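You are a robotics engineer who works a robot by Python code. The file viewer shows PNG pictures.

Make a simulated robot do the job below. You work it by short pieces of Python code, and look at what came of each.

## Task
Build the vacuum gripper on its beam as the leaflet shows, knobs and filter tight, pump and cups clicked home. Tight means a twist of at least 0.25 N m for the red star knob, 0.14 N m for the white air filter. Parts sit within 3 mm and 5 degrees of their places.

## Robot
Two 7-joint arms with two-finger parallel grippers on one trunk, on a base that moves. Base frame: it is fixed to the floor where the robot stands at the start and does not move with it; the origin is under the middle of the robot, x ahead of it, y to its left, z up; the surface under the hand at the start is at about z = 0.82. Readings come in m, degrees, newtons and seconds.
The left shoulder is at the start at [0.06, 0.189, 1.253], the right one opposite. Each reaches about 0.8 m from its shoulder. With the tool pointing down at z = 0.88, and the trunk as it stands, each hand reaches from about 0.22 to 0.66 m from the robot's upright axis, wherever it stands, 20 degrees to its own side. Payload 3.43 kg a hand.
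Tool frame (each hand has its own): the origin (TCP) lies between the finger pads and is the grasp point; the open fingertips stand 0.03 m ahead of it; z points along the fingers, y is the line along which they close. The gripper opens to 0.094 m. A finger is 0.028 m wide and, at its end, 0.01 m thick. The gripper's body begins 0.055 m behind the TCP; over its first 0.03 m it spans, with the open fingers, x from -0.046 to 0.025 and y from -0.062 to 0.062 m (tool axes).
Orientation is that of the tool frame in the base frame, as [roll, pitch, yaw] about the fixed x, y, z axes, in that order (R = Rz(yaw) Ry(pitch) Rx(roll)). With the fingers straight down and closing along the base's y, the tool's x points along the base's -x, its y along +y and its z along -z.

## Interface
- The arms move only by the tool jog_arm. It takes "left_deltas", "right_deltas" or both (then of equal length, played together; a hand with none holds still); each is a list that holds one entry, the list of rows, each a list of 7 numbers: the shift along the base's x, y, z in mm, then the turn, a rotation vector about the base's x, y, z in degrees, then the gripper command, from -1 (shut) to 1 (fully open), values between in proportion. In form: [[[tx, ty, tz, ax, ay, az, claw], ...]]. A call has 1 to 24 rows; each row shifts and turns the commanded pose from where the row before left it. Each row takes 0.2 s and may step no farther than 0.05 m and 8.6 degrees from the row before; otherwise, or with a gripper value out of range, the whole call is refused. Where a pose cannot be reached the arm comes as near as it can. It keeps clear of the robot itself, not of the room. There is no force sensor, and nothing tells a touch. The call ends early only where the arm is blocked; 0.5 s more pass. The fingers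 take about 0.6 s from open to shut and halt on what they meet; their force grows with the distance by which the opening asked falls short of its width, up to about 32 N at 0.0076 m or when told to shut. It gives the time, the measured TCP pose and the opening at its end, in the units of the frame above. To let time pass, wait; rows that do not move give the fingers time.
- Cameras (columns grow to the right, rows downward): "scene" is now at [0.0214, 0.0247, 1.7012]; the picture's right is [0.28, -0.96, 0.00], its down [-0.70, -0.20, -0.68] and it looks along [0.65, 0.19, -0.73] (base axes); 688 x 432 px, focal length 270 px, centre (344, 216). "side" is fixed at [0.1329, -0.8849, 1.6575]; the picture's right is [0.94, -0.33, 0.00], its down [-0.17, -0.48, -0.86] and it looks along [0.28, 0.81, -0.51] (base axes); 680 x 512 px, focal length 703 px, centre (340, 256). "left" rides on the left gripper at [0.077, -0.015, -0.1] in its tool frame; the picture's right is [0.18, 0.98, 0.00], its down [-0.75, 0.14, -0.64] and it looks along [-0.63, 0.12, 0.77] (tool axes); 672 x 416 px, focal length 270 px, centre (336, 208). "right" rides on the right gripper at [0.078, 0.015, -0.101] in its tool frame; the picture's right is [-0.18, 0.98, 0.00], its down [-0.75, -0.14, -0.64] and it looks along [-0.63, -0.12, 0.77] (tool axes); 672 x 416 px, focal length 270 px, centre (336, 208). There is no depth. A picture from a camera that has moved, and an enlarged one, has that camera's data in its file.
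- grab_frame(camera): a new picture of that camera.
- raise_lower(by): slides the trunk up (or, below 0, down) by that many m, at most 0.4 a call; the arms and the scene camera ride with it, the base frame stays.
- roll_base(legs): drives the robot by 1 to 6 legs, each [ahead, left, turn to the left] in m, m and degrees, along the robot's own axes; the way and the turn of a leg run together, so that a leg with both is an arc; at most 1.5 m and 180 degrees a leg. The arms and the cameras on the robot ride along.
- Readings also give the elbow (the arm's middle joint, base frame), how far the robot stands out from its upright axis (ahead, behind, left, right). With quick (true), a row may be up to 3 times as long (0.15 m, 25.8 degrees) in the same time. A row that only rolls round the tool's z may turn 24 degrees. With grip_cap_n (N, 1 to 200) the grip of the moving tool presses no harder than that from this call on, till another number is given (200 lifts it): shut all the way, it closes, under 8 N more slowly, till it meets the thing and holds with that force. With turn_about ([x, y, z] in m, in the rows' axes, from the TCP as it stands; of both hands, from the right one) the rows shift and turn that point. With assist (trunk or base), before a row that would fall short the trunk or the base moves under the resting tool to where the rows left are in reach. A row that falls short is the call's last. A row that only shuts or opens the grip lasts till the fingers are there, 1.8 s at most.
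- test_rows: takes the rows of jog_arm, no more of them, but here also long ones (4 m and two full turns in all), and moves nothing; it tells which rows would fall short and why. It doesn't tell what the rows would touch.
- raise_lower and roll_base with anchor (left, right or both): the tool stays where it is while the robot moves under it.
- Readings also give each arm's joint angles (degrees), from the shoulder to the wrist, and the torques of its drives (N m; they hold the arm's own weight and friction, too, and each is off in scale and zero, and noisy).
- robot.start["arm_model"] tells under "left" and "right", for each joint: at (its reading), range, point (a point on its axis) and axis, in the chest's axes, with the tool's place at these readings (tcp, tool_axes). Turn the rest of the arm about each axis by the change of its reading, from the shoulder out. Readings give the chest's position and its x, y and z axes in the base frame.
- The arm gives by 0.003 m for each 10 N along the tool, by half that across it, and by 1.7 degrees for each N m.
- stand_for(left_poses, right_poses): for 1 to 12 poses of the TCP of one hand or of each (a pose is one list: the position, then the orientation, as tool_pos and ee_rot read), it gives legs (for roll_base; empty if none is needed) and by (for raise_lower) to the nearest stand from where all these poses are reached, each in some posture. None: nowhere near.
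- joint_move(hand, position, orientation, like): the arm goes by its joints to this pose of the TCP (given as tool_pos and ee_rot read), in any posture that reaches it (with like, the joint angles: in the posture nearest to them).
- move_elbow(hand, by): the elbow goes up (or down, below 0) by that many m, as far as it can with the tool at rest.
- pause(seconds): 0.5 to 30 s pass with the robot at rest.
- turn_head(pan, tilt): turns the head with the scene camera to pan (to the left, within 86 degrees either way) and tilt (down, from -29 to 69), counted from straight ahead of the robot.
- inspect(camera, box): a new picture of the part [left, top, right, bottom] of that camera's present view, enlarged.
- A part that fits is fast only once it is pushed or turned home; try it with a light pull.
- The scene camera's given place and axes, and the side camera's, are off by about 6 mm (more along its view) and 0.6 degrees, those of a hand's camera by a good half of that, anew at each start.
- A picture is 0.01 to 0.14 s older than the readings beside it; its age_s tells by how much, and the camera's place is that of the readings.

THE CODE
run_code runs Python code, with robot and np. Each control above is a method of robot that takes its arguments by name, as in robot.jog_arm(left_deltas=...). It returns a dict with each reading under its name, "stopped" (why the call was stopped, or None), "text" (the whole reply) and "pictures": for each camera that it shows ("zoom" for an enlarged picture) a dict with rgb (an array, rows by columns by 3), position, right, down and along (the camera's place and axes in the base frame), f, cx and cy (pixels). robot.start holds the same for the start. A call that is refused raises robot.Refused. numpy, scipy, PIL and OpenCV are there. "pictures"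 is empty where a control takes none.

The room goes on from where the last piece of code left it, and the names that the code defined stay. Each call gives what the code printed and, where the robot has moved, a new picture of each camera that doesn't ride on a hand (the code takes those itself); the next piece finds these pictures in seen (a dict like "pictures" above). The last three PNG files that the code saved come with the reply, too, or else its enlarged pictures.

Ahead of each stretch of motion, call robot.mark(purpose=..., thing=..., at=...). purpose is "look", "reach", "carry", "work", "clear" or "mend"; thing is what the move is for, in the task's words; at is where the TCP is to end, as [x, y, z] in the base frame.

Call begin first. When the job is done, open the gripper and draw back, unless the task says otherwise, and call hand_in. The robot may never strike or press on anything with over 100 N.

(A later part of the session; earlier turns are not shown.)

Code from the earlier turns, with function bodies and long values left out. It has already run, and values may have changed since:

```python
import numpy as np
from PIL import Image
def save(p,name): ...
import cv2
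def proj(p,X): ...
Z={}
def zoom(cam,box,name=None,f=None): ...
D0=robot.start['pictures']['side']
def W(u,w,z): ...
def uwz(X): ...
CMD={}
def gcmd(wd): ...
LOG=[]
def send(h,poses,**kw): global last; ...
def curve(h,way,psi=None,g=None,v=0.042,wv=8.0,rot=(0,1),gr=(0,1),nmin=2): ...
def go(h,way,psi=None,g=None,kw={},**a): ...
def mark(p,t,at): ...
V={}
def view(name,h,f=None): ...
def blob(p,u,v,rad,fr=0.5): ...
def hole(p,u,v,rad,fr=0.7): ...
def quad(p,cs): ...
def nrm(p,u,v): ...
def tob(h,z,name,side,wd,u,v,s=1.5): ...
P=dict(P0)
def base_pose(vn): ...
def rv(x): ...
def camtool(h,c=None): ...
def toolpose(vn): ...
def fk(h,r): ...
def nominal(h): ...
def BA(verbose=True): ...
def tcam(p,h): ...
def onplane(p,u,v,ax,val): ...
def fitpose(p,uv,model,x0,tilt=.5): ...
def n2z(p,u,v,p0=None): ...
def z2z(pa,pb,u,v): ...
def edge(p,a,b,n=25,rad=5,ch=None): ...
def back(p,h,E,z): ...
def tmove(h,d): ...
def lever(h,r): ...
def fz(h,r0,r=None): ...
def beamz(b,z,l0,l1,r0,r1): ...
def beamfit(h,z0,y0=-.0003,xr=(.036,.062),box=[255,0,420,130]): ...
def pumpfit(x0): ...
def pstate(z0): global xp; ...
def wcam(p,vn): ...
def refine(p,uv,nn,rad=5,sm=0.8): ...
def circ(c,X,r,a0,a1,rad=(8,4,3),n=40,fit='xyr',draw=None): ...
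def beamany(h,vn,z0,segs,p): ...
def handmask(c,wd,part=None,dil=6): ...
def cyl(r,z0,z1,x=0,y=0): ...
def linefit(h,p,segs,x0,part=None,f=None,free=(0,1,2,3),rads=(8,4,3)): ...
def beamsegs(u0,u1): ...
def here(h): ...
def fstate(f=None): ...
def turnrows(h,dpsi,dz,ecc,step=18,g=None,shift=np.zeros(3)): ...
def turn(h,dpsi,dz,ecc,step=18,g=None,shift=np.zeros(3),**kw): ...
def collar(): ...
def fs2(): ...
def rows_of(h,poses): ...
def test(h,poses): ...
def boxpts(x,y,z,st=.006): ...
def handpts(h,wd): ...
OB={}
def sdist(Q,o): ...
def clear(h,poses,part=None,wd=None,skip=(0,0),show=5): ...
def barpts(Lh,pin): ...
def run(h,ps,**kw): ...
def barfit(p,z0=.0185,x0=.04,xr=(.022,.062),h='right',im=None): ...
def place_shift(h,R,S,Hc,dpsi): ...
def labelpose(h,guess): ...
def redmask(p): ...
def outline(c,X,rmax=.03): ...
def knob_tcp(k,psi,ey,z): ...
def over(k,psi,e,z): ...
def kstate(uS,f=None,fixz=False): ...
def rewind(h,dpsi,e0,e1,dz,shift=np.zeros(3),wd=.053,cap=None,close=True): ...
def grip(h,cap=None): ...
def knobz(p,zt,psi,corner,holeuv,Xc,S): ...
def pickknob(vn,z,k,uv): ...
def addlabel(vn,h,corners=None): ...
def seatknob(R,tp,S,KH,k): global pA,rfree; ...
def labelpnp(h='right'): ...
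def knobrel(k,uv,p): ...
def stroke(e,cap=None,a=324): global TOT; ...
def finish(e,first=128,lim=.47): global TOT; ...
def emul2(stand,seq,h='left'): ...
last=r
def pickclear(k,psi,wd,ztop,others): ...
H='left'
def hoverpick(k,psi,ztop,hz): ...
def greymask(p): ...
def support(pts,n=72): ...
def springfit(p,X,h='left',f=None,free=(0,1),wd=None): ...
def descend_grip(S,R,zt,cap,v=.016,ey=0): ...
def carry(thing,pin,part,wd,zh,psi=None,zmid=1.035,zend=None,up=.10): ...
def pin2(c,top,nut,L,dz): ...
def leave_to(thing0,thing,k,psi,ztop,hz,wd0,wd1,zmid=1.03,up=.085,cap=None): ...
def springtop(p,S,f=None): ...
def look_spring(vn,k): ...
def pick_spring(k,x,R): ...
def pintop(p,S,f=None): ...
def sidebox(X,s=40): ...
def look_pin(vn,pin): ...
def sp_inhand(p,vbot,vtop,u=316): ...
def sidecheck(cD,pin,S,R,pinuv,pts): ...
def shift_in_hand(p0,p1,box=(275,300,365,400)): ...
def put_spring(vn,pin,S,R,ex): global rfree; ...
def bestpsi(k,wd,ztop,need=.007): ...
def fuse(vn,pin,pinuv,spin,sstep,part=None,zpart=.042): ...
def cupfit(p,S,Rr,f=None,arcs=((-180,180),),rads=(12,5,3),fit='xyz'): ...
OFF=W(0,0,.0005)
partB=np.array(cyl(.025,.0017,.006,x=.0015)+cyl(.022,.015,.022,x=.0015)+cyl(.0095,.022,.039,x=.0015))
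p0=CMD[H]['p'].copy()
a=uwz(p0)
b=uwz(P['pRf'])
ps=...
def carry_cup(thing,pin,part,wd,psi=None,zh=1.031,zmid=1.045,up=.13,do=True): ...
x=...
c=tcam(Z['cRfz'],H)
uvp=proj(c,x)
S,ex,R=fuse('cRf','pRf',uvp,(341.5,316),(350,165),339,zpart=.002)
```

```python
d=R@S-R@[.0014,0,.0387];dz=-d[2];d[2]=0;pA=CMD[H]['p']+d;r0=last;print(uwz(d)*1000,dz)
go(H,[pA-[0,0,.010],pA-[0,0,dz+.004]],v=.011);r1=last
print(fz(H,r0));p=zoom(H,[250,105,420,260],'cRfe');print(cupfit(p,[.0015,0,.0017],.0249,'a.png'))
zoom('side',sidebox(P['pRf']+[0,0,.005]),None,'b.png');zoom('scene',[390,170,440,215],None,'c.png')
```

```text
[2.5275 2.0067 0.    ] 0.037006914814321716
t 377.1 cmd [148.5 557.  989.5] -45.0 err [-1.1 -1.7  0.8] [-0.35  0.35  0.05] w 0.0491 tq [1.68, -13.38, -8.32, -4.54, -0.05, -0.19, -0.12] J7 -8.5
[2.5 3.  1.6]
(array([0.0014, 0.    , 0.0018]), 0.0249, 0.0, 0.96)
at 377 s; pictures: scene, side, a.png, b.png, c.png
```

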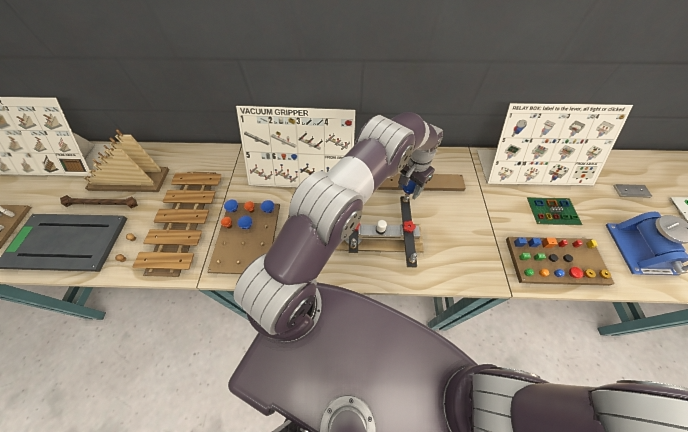

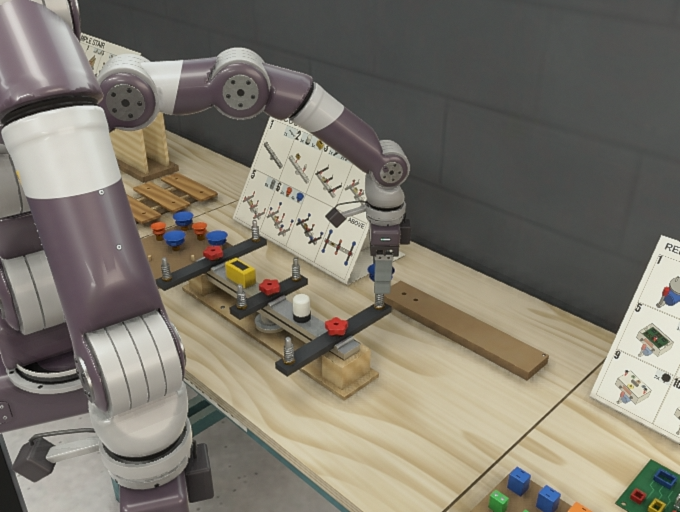

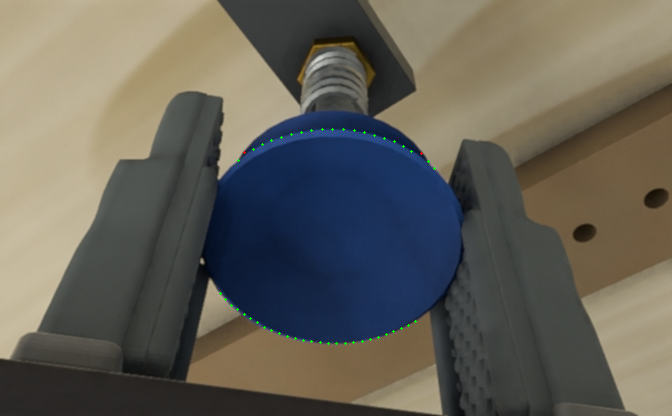

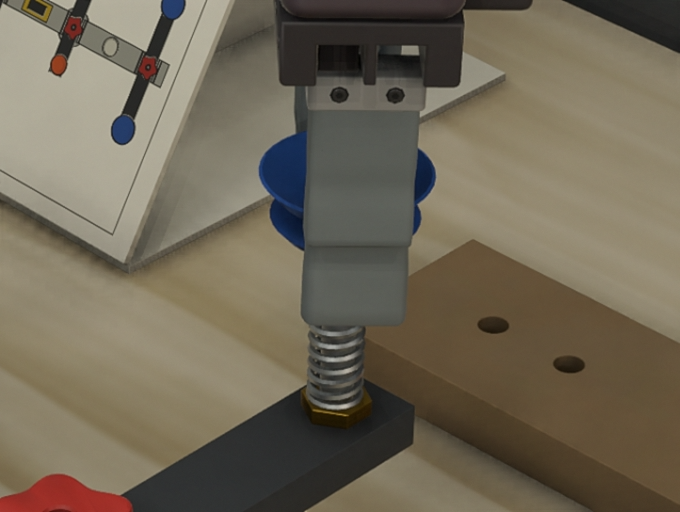

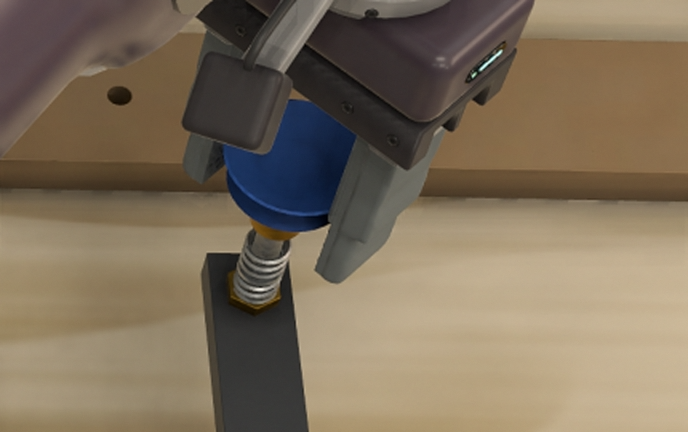

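```python
def tm(p0,p1,box,sx=25,sy=80):
    a=cv2.cvtColor(p0['rgb'],cv2.COLOR_RGB2GRAY);b=cv2.cvtColor(p1['rgb'],cv2.COLOR_RGB2GRAY);x0,y0,x1,y1=box
    X0,Y0=max(0,x0-sx),max(0,y0-sy)
    m=cv2.matchTemplate(b[Y0:y1+sy,X0:x1+sx],a[y0:y1,x0:x1],cv2.TM_CCOEFF_NORMED);j,i=np.unravel_index(m.argmax(),m.shape)
    def sp(v,k): return 0 if k==0 or k==len(v)-1 else .5*(v[k-1]-v[k+1])/(v[k-1]-2*v[k]+v[k+1])
    return np.round([i+X0-x0+sp(m[j],i),j+Y0-y0+sp(m[:,i],j),m.max()],2)
SB=sidebox(P['pRf']+[0,0,.005]);s1=zoom('side',SB,'s1')
cD=wcam(s1,'D0');Xc=P['pRf']+[0,0,.025];ppm=(proj(cD,Xc-[0,0,.001])-proj(cD,Xc));print('px/mm',ppm)
pB=CMD[H]['p'].copy()
mark('work','blue cup',P['pRf']+[0,0,.022])
go(H,[pB-[0,0,.013]],v=.006);r2=last;print(fz(H,r1))
s2=zoom('side',SB,'s2','b.png');print('cup',tm(s1,s2,(255,130,300,245))[1]/ppm[1],'finger',tm(s1,s2,(310,60,450,120))[1]/ppm[1],'nut',tm(s1,s2,(290,405,420,470)))
p=zoom(H,[250,105,420,260],'cRff');print(cupfit(p,[.0015,0,.0017],.0249,'a.png'));zoom('scene',[390,170,440,215],None,'c.png')
```

```text
px/mm [-0.1101  2.9945]
t 378.2 cmd [148.5 557.  976.5] -45.0 err [-0.5 -1.6  2.7] [-0.14  0.14  0.15] w 0.0491 tq [1.41, -13.95, -8.99, -5.0, 0.1, -0.56, -0.12] J7 -8.8
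[-1.1 -1.7 -2. ]
cup 11.173974441368847 finger 11.765066335009697 nut [0.5  0.92 0.99]
(array([0.0011, 0.0001, 0.0022]), 0.0249, 0.0, 0.94)
at 378 s; pictures: scene, side, b.png, a.png, c.png
```

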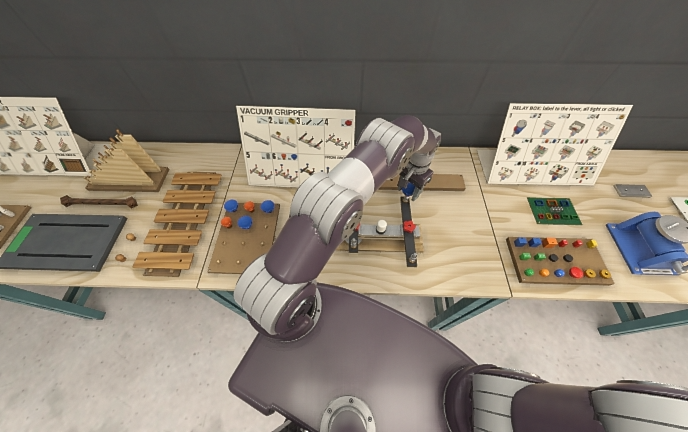

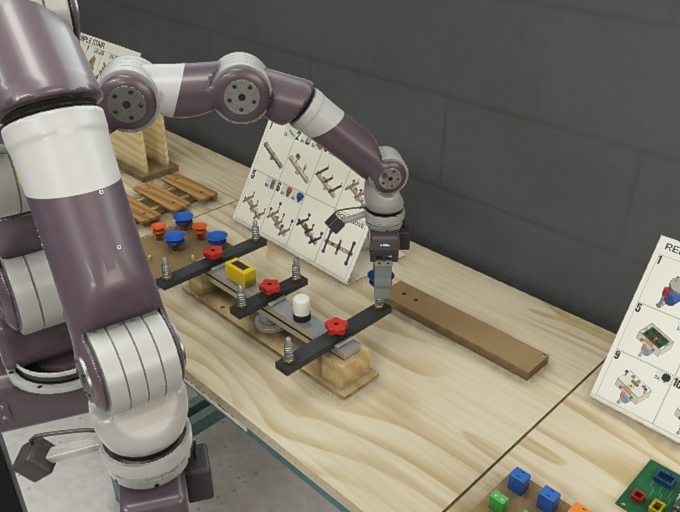

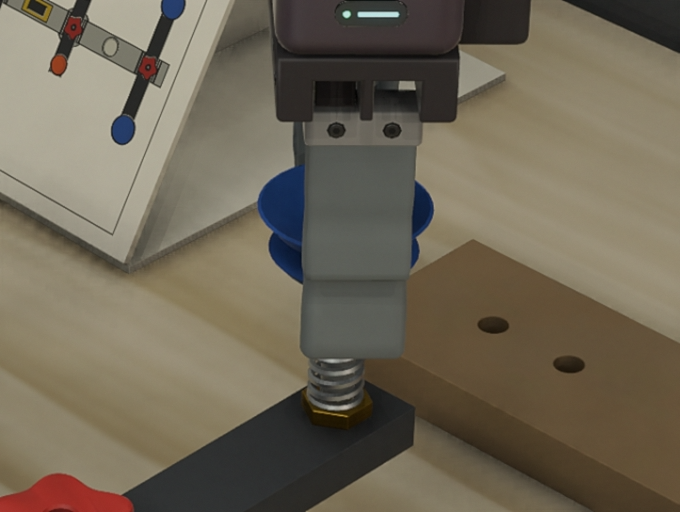

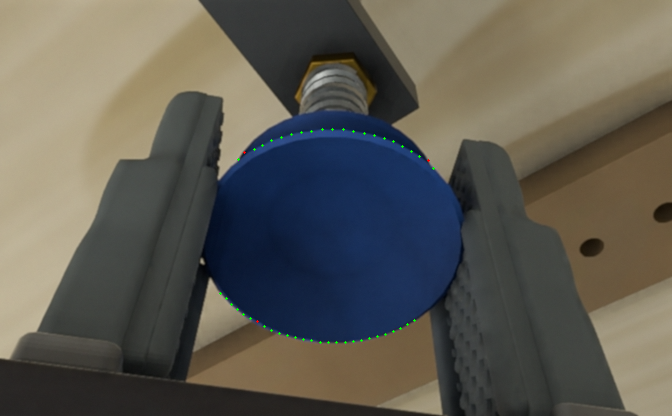

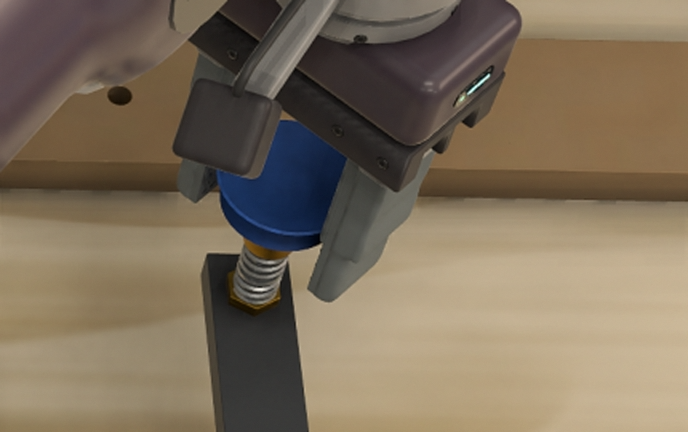

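```python
go(H,[pB-[0,0,.0175]],v=.003);r3=last;print(fz(H,r1))
s3=zoom('side',SB,'s3','b.png');print('cup',tm(s1,s3,(255,130,300,245))[1]/ppm[1],'finger',tm(s1,s3,(310,60,450,120))[1]/ppm[1],'nut',tm(s1,s3,(290,405,420,470)))
p=zoom(H,[250,105,420,260],'cRfg');print(cupfit(p,[.0015,0,.0017],.0249,'a.png'));zoom('scene',[390,170,440,215],None,'c.png')
```

```text
t 378.9 cmd [148.5 557.  972. ] -45.0 err [-1.1  0.6  5.2] [-0.42 -0.42  0.05] w 0.0491 tq [-1.44, -11.32, -5.84, -2.67, 0.46, -0.38, -0.14] J7 -9.5
[3.9 6.3 8.2]
cup 12.33946071753075 finger 12.262652166379679 nut [2.43 4.58 0.98]
(array([0.0003, 0.0002, 0.0035]), 0.0249, 0.0, 0.96)
at 379 s; pictures: scene, side, b.png, a.png, c.png
```

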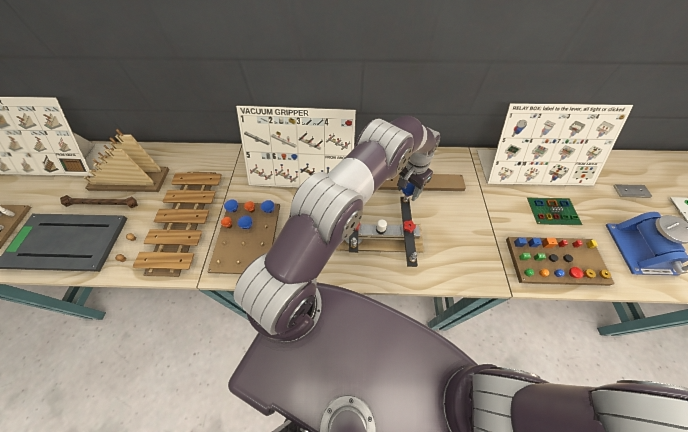

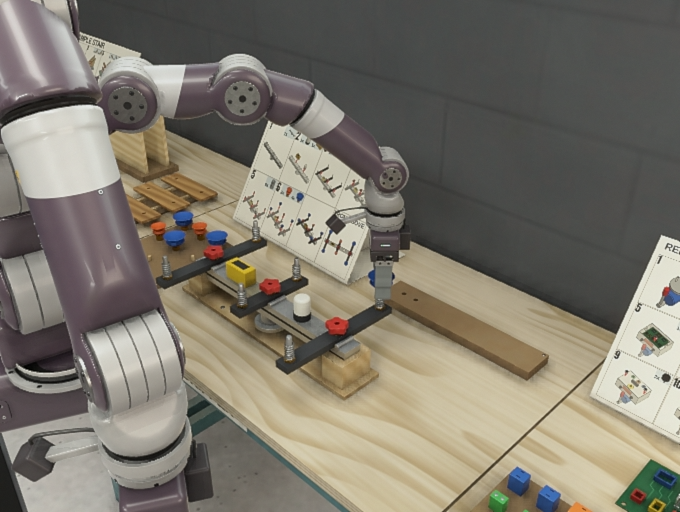

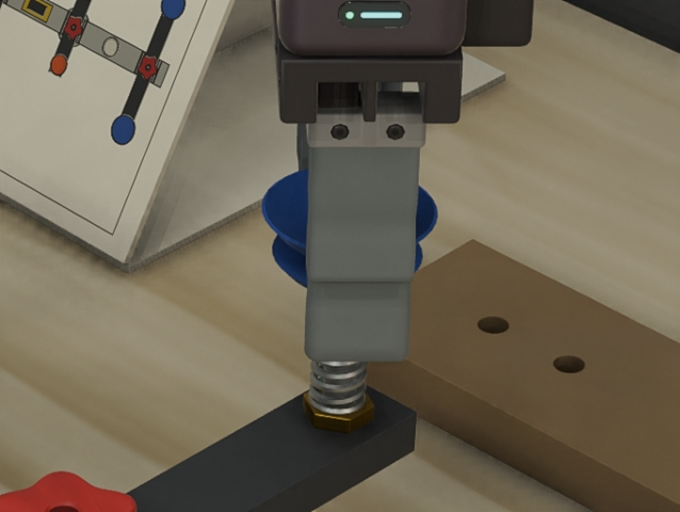

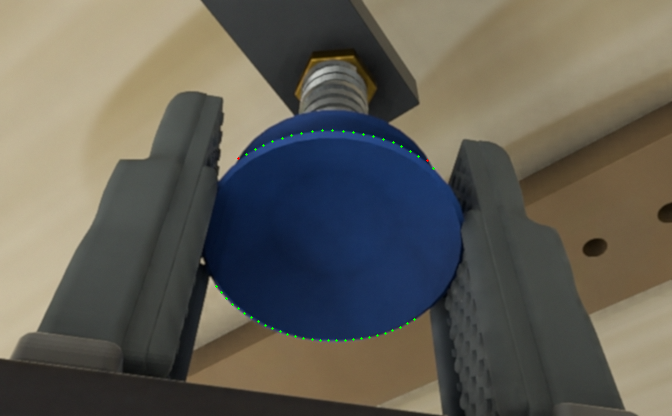

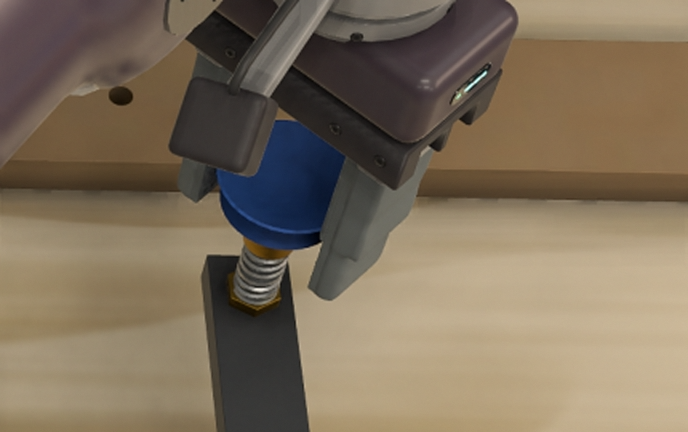

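```python
zoom('side',[265,290,395,400],'tiltA','a.png');zoom('side',[150,225,300,345],'tiltB','b.png');zoom('scene',[340,190,440,275],'tiltC','c.png')
print([k for k in Z.keys()])
print([k for k in V.keys()])
```

```text
['sb', 'sp', 'db', 'dp', 'dc', 'lc', 'lb', 'rb', 'd1', 'd2', 's1', 's2', 'd3', 'd4', 'rfA', 'rfB', 'r1p', 'rsA', 'rsB', 'r1b', 's1b', 's1c', 'l1', 'r2p', 'r2f', 'r2b', 's1c2', 'r3', 'r4', 's4', 'r4h', 'r4e', 'l4', 'r4l', 'r5e', 'l5', 'd5', 'r6', 'd6', 'r6f', 'r6k', 'r7a', 'r8', 's8', 'r8n', 'r8m', 'r8r', 'r9', 'fc', 'fc2', 'r10', 'r10k', 'r10b', 'r11', 'r12', 'l12', 'r12l', 'r12m', 'r13', 'r14', 'r15', 'r16', 'r16l', 'r17', 'r18', 'r18k', 'r19', 'r20', 'dk', 'r21', 'r22', 'r23', 'l23', 'r23n', 'r23m', 'r23w', 'r24', 'r25', 'r26', 'l26', 'r27', 'r28', 'r29', 'r30', 'r31', 'l31', 's31', 'r31w', 'r32', 'l32', 'r33', 'r34', 'r35', 'r36', 'r37', 'r38', 'r39', 'r40', 'r41', 'r41m', 'r42', 'd42', 'r43', 'd43', 'r44', 'd44', 'r45', 'd45', 's45', 'lfA', 'lfB', 'l45', 'lsA', 'lsB', 'lfA2', 's46', 'l47', 'l47b', 'd47', 's47', 'l48', 'l48w', 'l49a', 'l49b', 'l50', 'd50', 's50', 'l51', 'd51', 'l52', 'd52', 'L53z', 'L54z', 'L54d', 'L55z', 'L56z', 'L56d', 'L57z', 'L58z', 'L58d', 'L59z', 'L60z', 'L60d', 'L61z', 'L62z', 'L62d', 'L63z', 'L64z', 'cRfz', 'cRfd', 'cRfc', 'cRfe', 'cRff', 's3', 'cRfg', 'tiltA', 'tiltB', 'tiltC']
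['R0', 'L0', 'R1', 'L1', 'S0', 'D0', 'S1', 'R2', 'R3', 'R4', 'R5', 'R6', 'R7a', 'R8', 'R10', 'R11', 'R12', 'R15', 'R16', 'R18', 'R19', 'R21', 'R22', 'R23', 'R32', 'R34', 'R35', 'R39', 'R41', 'L45', 'S45', 'S46', 'L47', 'S47', 'L48', 'L50', 'L51', 'L53', 'L54', 'L55', 'L56', 'L57', 'L58', 'L59', 'L60', 'L61', 'L62', 'L63', 'cRf']
at 379 s; pictures: a.png, b.png, c.png
```

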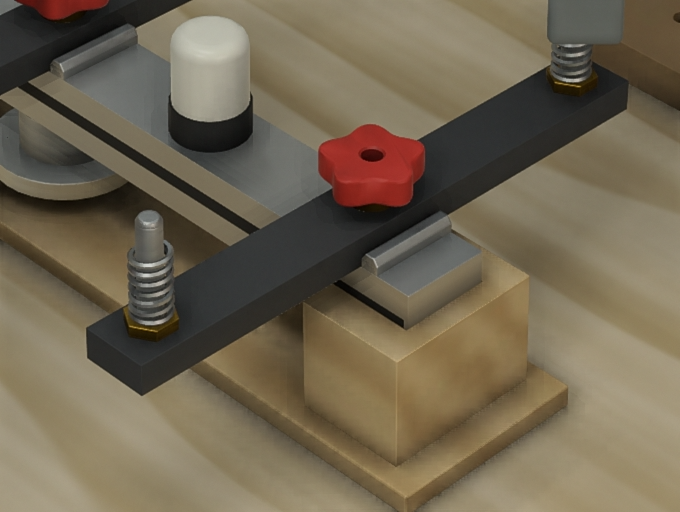

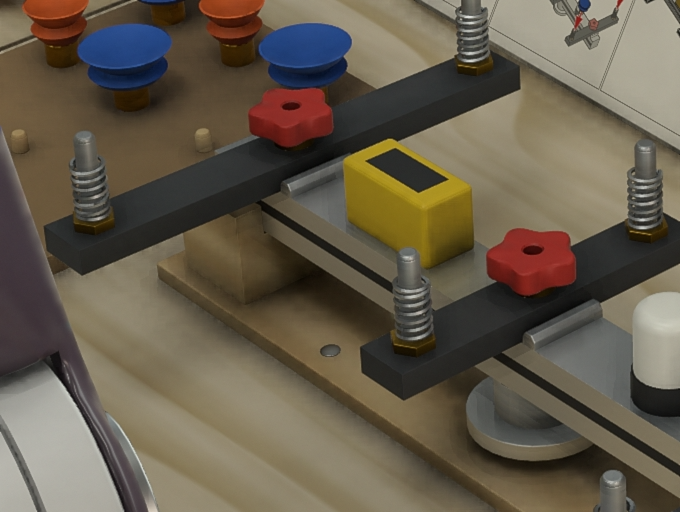

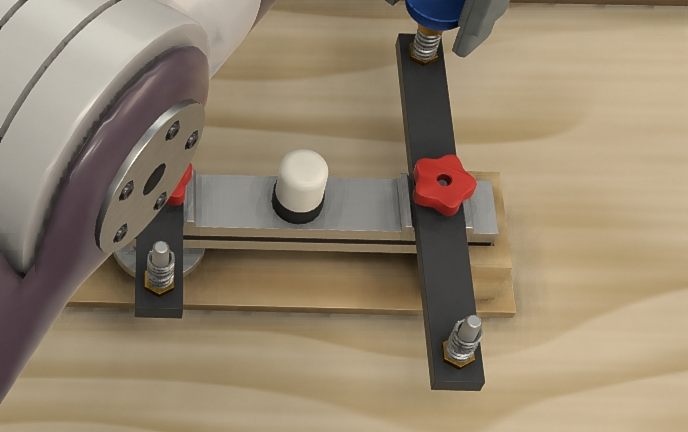

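```python
def zbox(p,f0=703,c0=(340,256)):
    k=p['f']/f0;h,w=p['rgb'].shape[:2];return np.round([c0[0]-p['cx']/k,c0[1]-p['cy']/k,c0[0]+(w-p['cx'])/k,c0[1]+(h-p['cy'])/k]),round(k,2)
for k,p in Z.items():
    if p['rgb'].shape[:2]==(512,680): print(k,zbox(p))
print(D0['f'],D0['rgb'].shape)
```

```text
db (array([174., 240., 386., 400.]), 3.2)
dp (array([349., 250., 561., 410.]), 3.2)
dc (array([127., 195., 253., 290.]), 5.39)
d1 (array([380., 255., 494., 341.]), 5.96)
d2 (array([268., 300., 416., 412.]), 4.57)
s1 (array([327., 243., 433., 323.]), 6.4)
s2 (array([327., 243., 433., 323.]), 6.4)
d3 (array([300., 135., 414., 221.]), 5.96)
d4 (array([295., 200., 409., 286.]), 5.96)
d5 (array([380., 255., 494., 341.]), 5.96)
d6 (array([380., 255., 494., 341.]), 5.96)
dk (array([440., 295., 554., 381.]), 5.96)
d42 (array([268., 300., 416., 412.]), 4.57)
d43 (array([268., 300., 416., 412.]), 4.57)
d44 (array([268., 300., 416., 412.]), 4.57)
d45 (array([268., 300., 416., 412.]), 4.57)
d47 (array([150., 201., 400., 389.]), 2.72)
d50 (array([327., 235., 433., 315.]), 6.4)
d51 (array([327., 235., 433., 315.]), 6.4)
d52 (array([327., 235., 433., 315.]), 6.4)
L54d (array([234., 288., 340., 368.]), 6.4)
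L56d (array([242., 209., 348., 289.]), 6.4)
L58d (array([186., 236., 292., 316.]), 6.4)
L60d (array([110., 209., 216., 289.]), 6.4)
L62d (array([201., 172., 307., 252.]), 6.4)
cRfd (array([327., 236., 433., 316.]), 6.4)
s3 (array([327., 243., 433., 323.]), 6.4)
tiltA (array([257., 290., 403., 400.]), 4.66)
tiltB (array([145., 225., 305., 345.]), 4.27)
703.4 (512, 680, 3)
at 379 s; pictures: none, as the robot has not moved
```

```python
n45=zoom('side',[268,300,416,412],'n45','b.png');save(Z['d45'],'a.png');print(zbox(n45))
df=np.abs(n45['rgb'].astype(int)-Z['d45']['rgb'].astype(int)).sum(2);Image.fromarray(np.clip(df*2,0,255).astype(np.uint8)).save('c.png')
```

```text
(array([268., 300., 416., 412.]), 4.57)
at 379 s; pictures: b.png, a.png, c.png
```

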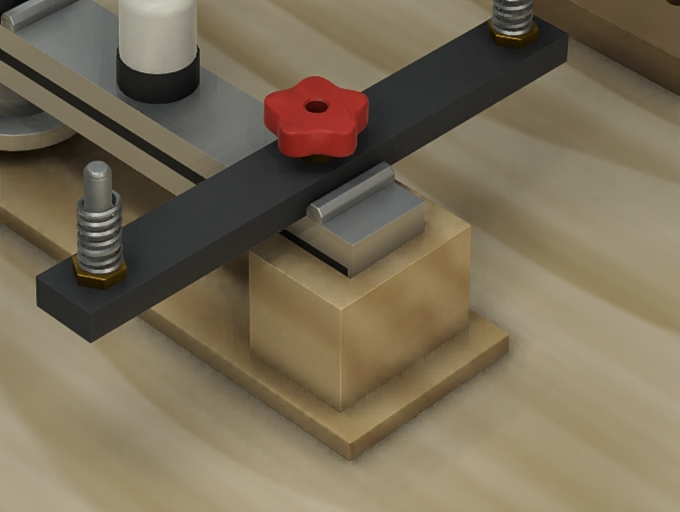

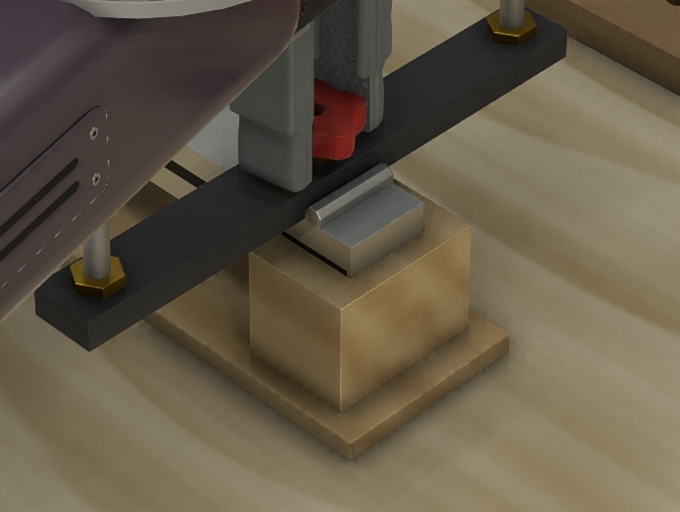

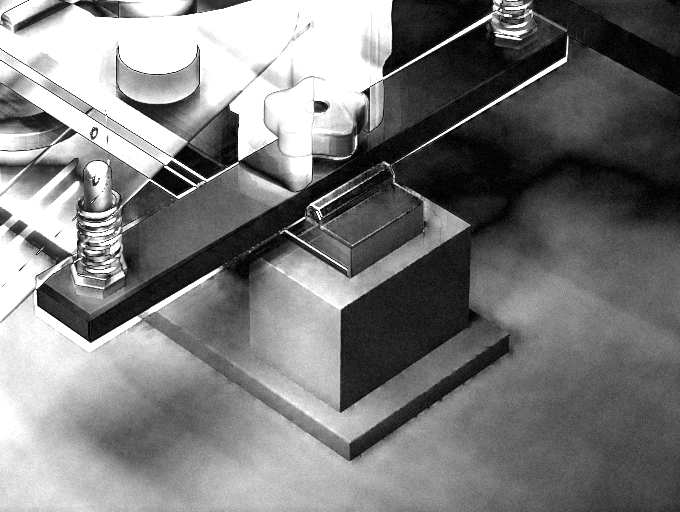

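```python
go(H,[pB-[0,0,.0075]],v=.005);r4=last;print(fz(H,r1))
s4=zoom('side',SB,'s4c','b.png');print('cup',tm(s1,s4,(255,130,300,245))/[1,ppm[1],1],'finger',tm(s1,s4,(310,60,450,120))/[1,ppm[1],1],'nut',tm(s1,s4,(290,405,420,470))/[1,ppm[1],1])
p=zoom(H,[250,105,420,260],'cRfh');print(cupfit(p,[.0015,0,.0017],.0249,'a.png'));zoom('scene',[390,170,440,215],None,'c.png')
```

```text
t 379.7 cmd [148.5 557.  982. ] -45.0 err [-2.3 -1.7 -2.8] [ 0.21  0.21 -0.05] w 0.0491 tq [2.59, -17.59, -11.12, -6.29, -0.33, -0.43, -0.06] J7 -8.4
[-8.  -7.2 -7.7]
cup [-1.78  11.568  0.97 ] finger [-4.74   12.2727  0.95  ] nut [0.61  0.344 1.   ]
(array([0.0009, 0.    , 0.0023]), 0.0249, 0.0, 0.94)
at 380 s; pictures: scene, side, b.png, a.png, c.png
```

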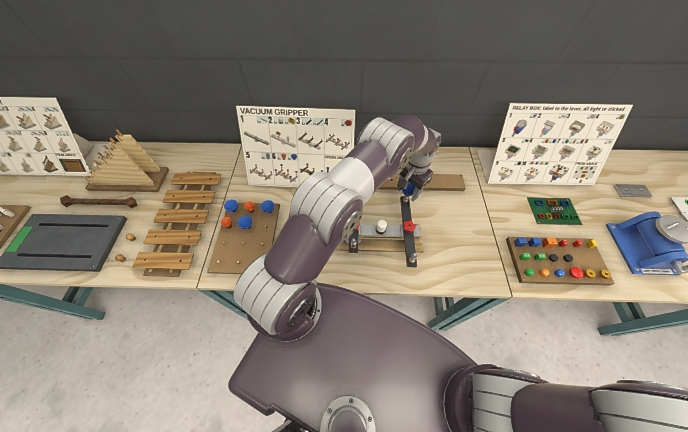

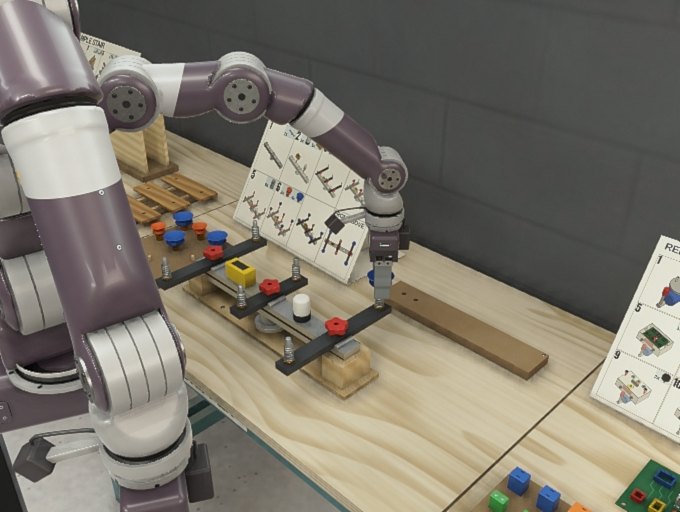

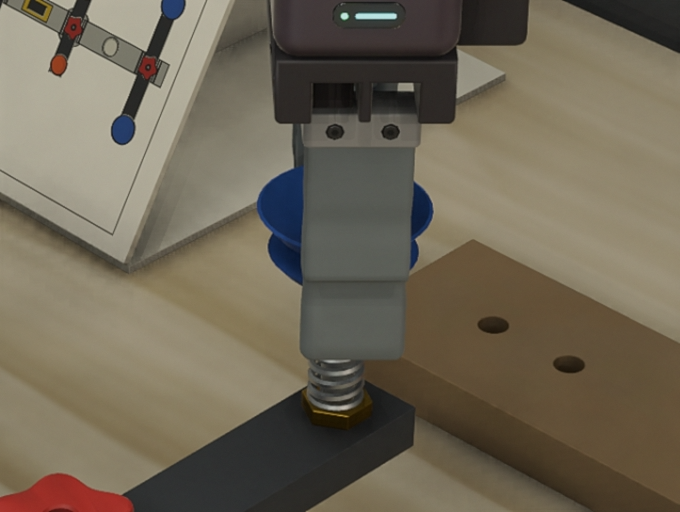

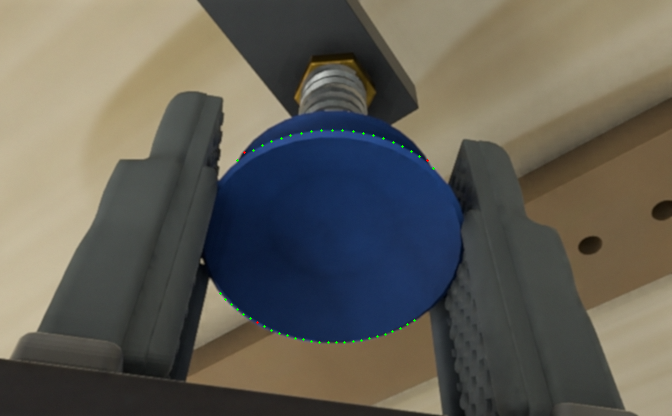

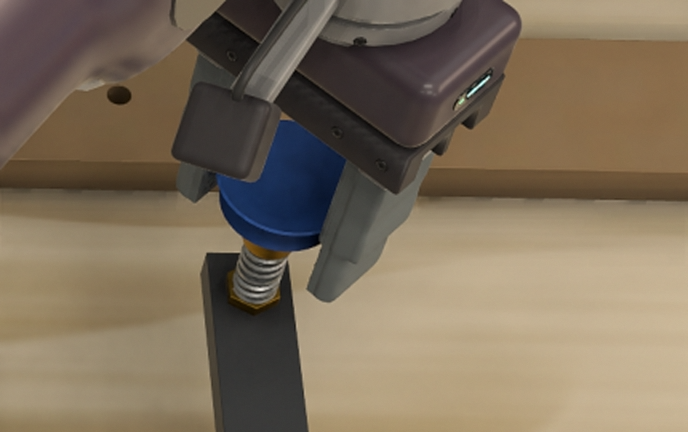

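```python
n46=zoom('side',[268,300,416,412],'n46','a.png')
for nm,q in(('pressed',n45),('pull',n46)):
    print(nm,'near end',tm(Z['d45'],q,(25,300,125,360),10,20),'far end',tm(Z['d45'],q,(535,10,580,75),10,10),'beam end',tm(Z['d45'],q,(320,215,430,280),10,10),'block',tm(Z['d45'],q,(300,380,400,470),10,10))
cD=wcam(n46,'D0')
for X in(P['pRn']-[0,0,.05],P['pRf']-[0,0,.05]): print('per mm u,w,z',[np.round(proj(cD,X+W(*e))-proj(cD,X),2) for e in np.eye(3)*.001])
zoom('side',[325,335,370,369],None,'b.png');zoom('scene',[395,215,435,255],None,'c.png')
```

```text
pressed near end [ 1.67 -8.19  0.99] far end [1.23 4.15 0.98] beam end [ 0.   -1.9   0.91] block [-0.84 -1.    0.88]
pull near end [ 0.22 -1.98  0.99] far end [0.24 1.12 0.99] beam end [-0.65 -1.09  0.93] block [-0.8  -0.98  0.88]
per mm u,w,z [array([1.81, 1.25]), array([ 2.06, -1.24]), array([-0.1 , -2.14])]
per mm u,w,z [array([1.82, 1.  ]), array([ 1.66, -0.99]), array([ 0.07, -2.02])]
at 380 s; pictures: a.png, b.png, c.png
```

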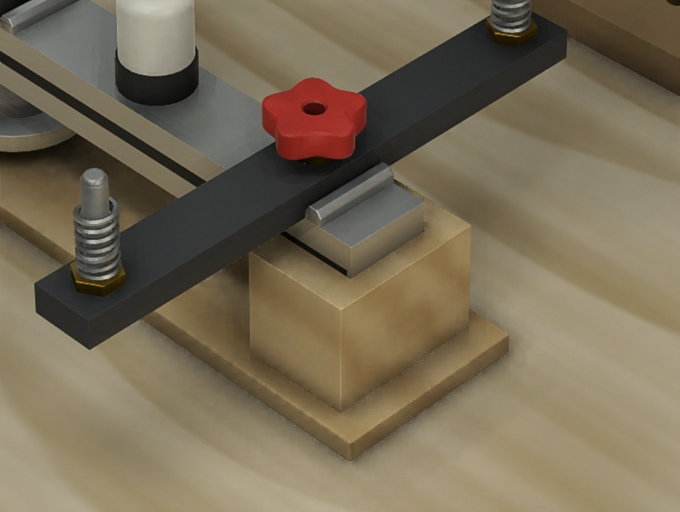

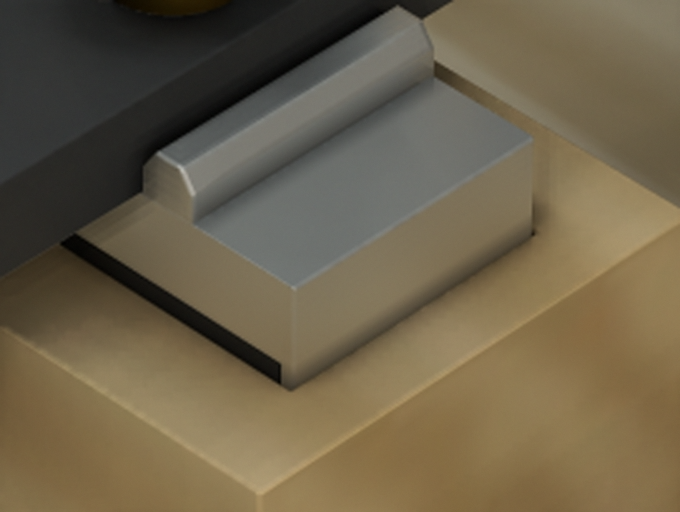

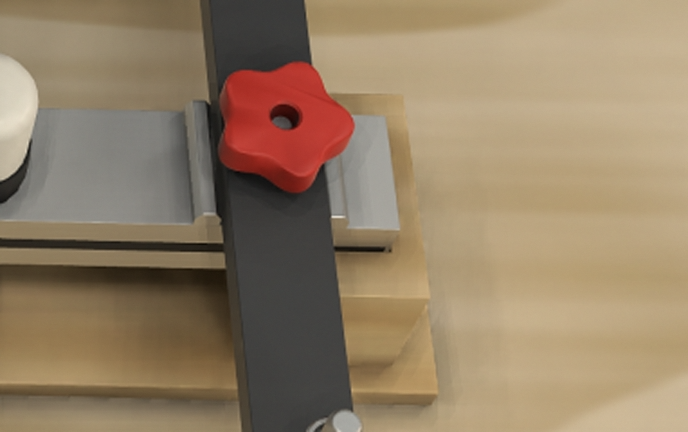

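```python
go(H,[pB-[0,0,.0053]],v=.003);r5=last;print(fz(H,r1))
s5=zoom('side',SB,'s5c','b.png');print('cup',tm(s1,s5,(255,130,300,245))/[1,ppm[1],1],'finger',tm(s1,s5,(310,60,450,120))/[1,ppm[1],1],'nut',tm(s1,s5,(290,405,420,470))/[1,ppm[1],1])
p=zoom(H,[250,105,420,260],'cRfi');print(cupfit(p,[.0015,0,.0017],.0249,'a.png'));zoom('scene',[390,170,440,215],None,'c.png')
q=zoom('side',[268,300,416,412],'n47');print('near end',tm(Z['d45'],q,(25,300,125,360),10,20),'far end',tm(Z['d45'],q,(535,10,580,75),10,10))
print('hover->s1 nut',tm(Z['cRfd'],s1,(290,450,420,500)),'bg',tm(Z['cRfd'],s1,(470,350,600,430)))
```

```text
t 380.2 cmd [148.5 557.  984.2] -45.0 err [-2.3 -1.7 -4.9] [ 0.21  0.21 -0.05] w 0.0491 tq [3.44, -19.05, -12.19, -7.14, -0.34, -0.22, -0.12] J7 -8.4
[-10.8  -9.9 -11.4]
cup [-3.19   11.3009  0.97  ] finger [-5.97   12.2359  0.95  ] nut [-0.02   -0.0434  1.    ]
(array([0.001 , 0.    , 0.0022]), 0.0249, 0.0, 0.94)
near end [ 0.11 -0.02  0.99] far end [-0.03 -0.02  0.99]
hover->s1 nut [  0.03 -44.73   0.99] bg [  0.04 -44.8    0.99]
at 380 s; pictures: scene, side, b.png, a.png, c.png
```

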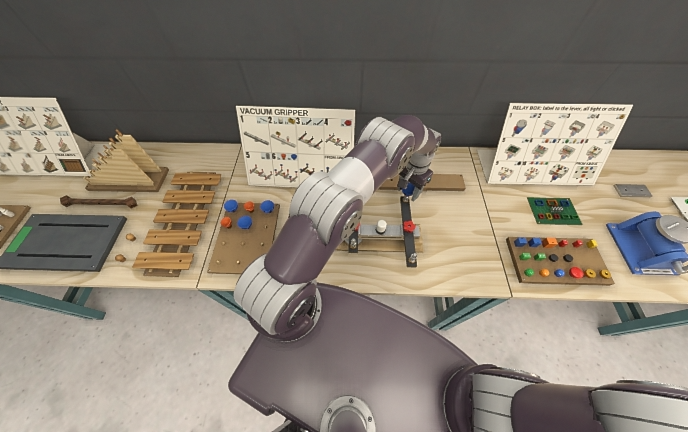

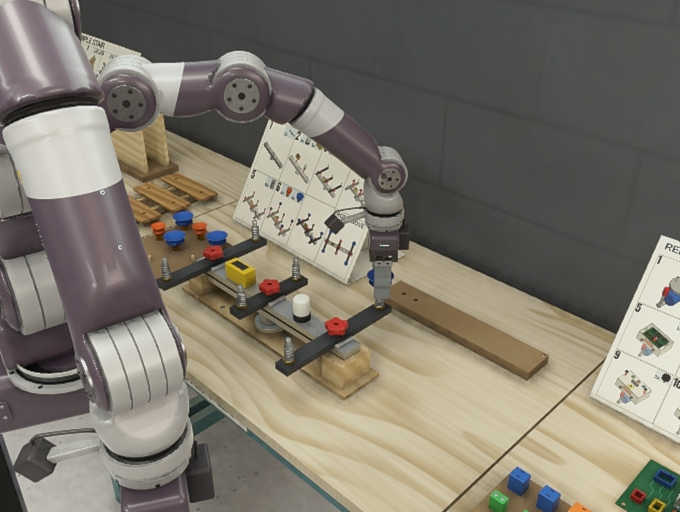

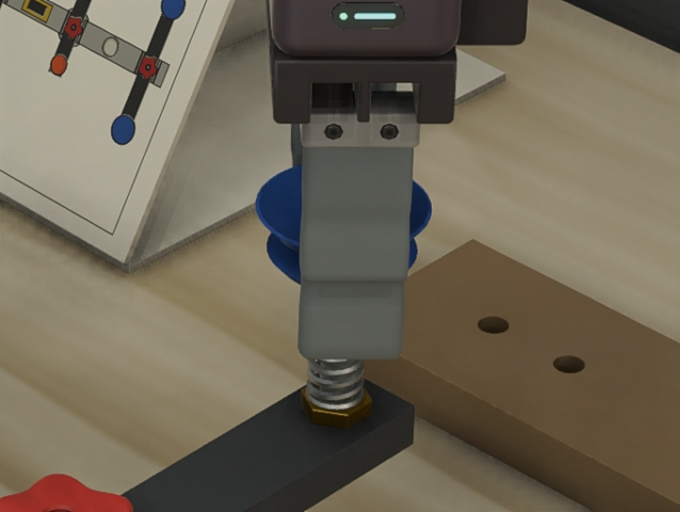

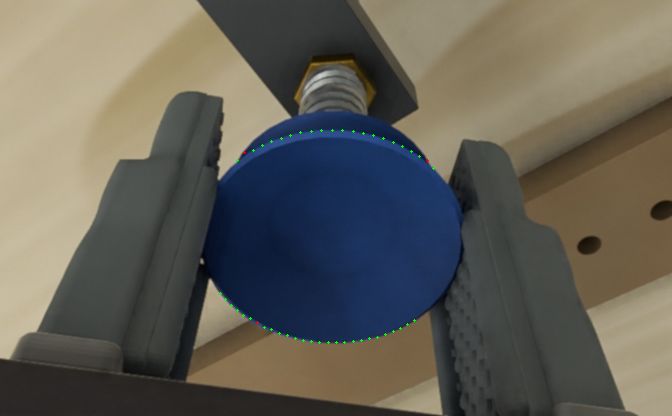

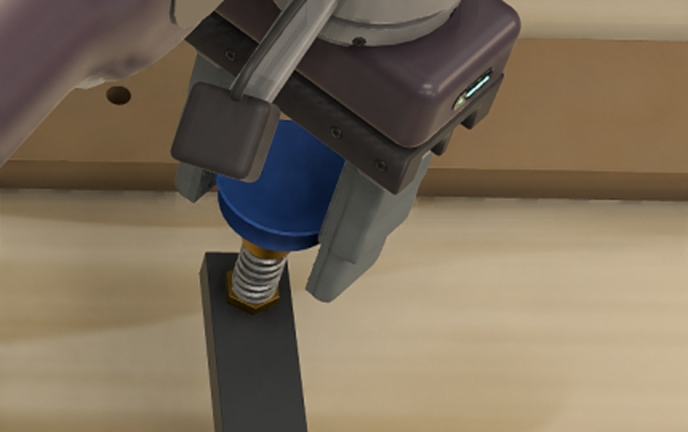

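```python
def addcup(pin,r):
    b=uwz(P[pin]);OB['c'+pin]=('c',b[0],b[1],r,.955,.977)
def leave_cup(thing0,thing,k,psi,wd0,wd1,zmid=1.035,up=.085,do=True):
    c=CMD[H];p0=c['p'].copy();a=uwz(p0);b=uwz(P[k]);top=hoverpick(k,psi,.002,.055)
    m1=a*.75+b*.25;m2=a*.15+b*.85
    if a[0]>-.1: m1[1]=max(m1[1],.385);m2[1]=max(m2[1],.40)
    g0=c['g'];c['g']=gcmd(wd0)
    way=[p0+[0,0,up],W(m1[0],m1[1],zmid),W(m2[0],m2[1],zmid-.010),top] if a[0]>-.1 else [p0+[0,0,up],W(m2[0],m2[1],zmid-.01),top]
    ps=curve(H,way,psi=psi,g=gcmd(wd1),rot=(.2,.9),gr=(.35,.7),v=.045);bb=clear(H,ps,show=6);tr=robot.test_rows(left_deltas=[rows_of(H,ps)])['text'];print(len(ps),tr);c['g']=g0
    if do and min(v[0] for v in bb.values())>.002 and 'every' in tr:
        mark('clear',thing0,p0+[0,0,.05]);send(H,[(p0.copy(),c['psi'],gcmd(wd0))])
        mark('reach',thing,P[k]+[0,0,.002]);run(H,ps);return True
    return False
addcup('pRf',.025)
if leave_cup('blue cup','blue cup','cupB2',-45,.064,.062):
    view('cB2',H);p=zoom(H,[270,90,410,200],'cB2z');tp,R=toolpose('cB2');S0=R.T@(P['cupB2']-tp);o=cupfit(p,S0,.0249,'a.png');print(S0,o)
    zoom('side',[340,255,420,315],'seatRf','b.png')
```

```text
clear [('cpRf', np.float64(6.6), 1), ('pLf', np.float64(22.8), 12), ('cupB2', np.float64(26.8), 17), ('pRf', np.float64(27.1), 0), ('xpRf', np.float64(28.4), 0), ('cupO1', np.float64(30.7), 17)]
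18 every row is in reach
t 385.7 cmd [-351.8  545.   923.7] -45.0 err [-0.2 -0.5  0.2] [-0.35  0.21  0.15] w 0.0621 tq [1.16, -13.95, -8.02, -3.48, -0.1, -0.03, -0.09] J7 -68.6
[-0.0011 -0.0002  0.0572] (array([-0.0014, -0.0001,  0.0574]), 0.0249, 0.0, 1.0)
at 386 s; pictures: scene, side, a.png, b.png
```

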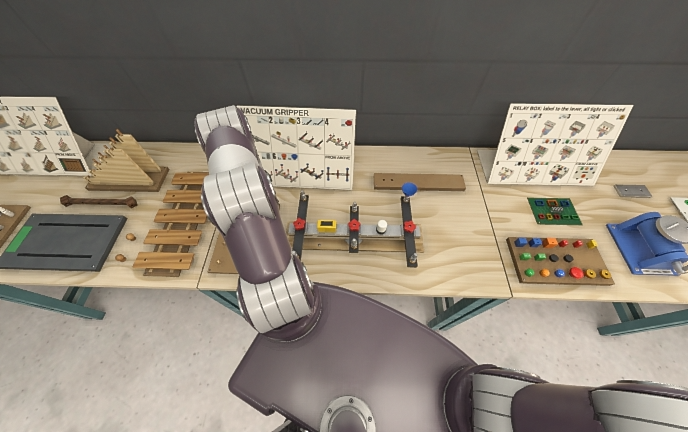

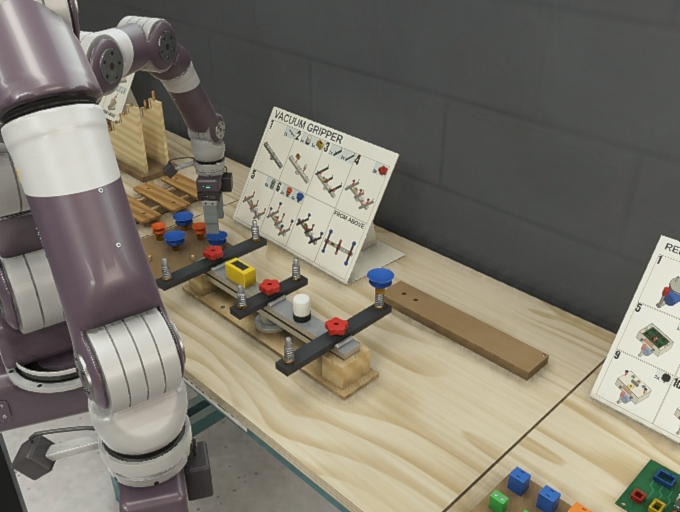

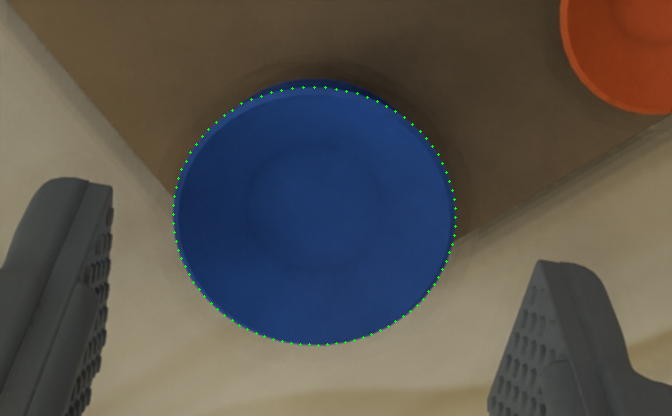

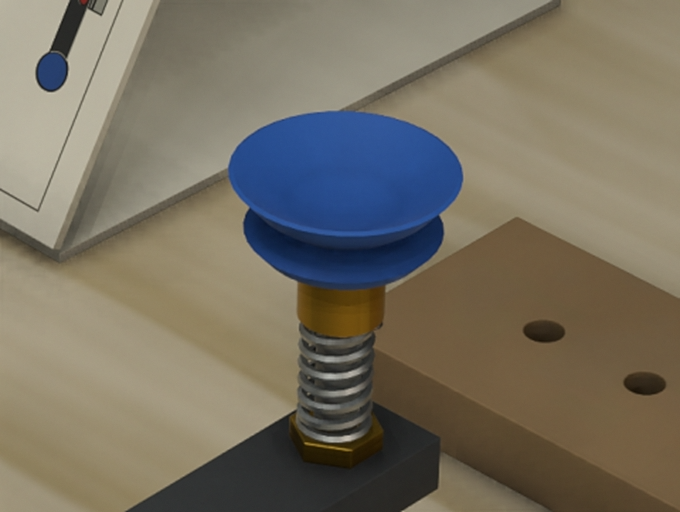

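```python
h0=Z['cRfd'];q=zoom('side',sidebox(P['pRf']+[0,0,.02]),'seatRf2');c=wcam(q,'D0');o=np.array([341.5,316])-proj(c,P['pRf']);print(o)
def ring(c,X,r,a=np.linspace(0,2*np.pi,90)): return proj(c,X+np.c_[r*np.cos(a),r*np.sin(a),0*a])+o
ims=[]
for p in(h0,q):
    im=cv2.resize(p['rgb'][170:490,260:430],None,fx=2.4,fy=2.4,interpolation=cv2.INTER_CUBIC)
    for z,r,col in((-.015,.0095,(255,0,0)),(.022,.0249,(0,255,0)),(-.043,.008,(255,255,0))):
        for e in ring(c,P['pRf']+[0,0,z],r): cv2.circle(im,(int((e[0]-260+.5)*2.4),int((e[1]-170+.5)*2.4)),1,col,-1)
    ims.append(im)
Image.fromarray(np.hstack(ims)).save('a.png')
```

```text
[ 0.7953 -1.5369]
at 386 s; pictures: a.png
```

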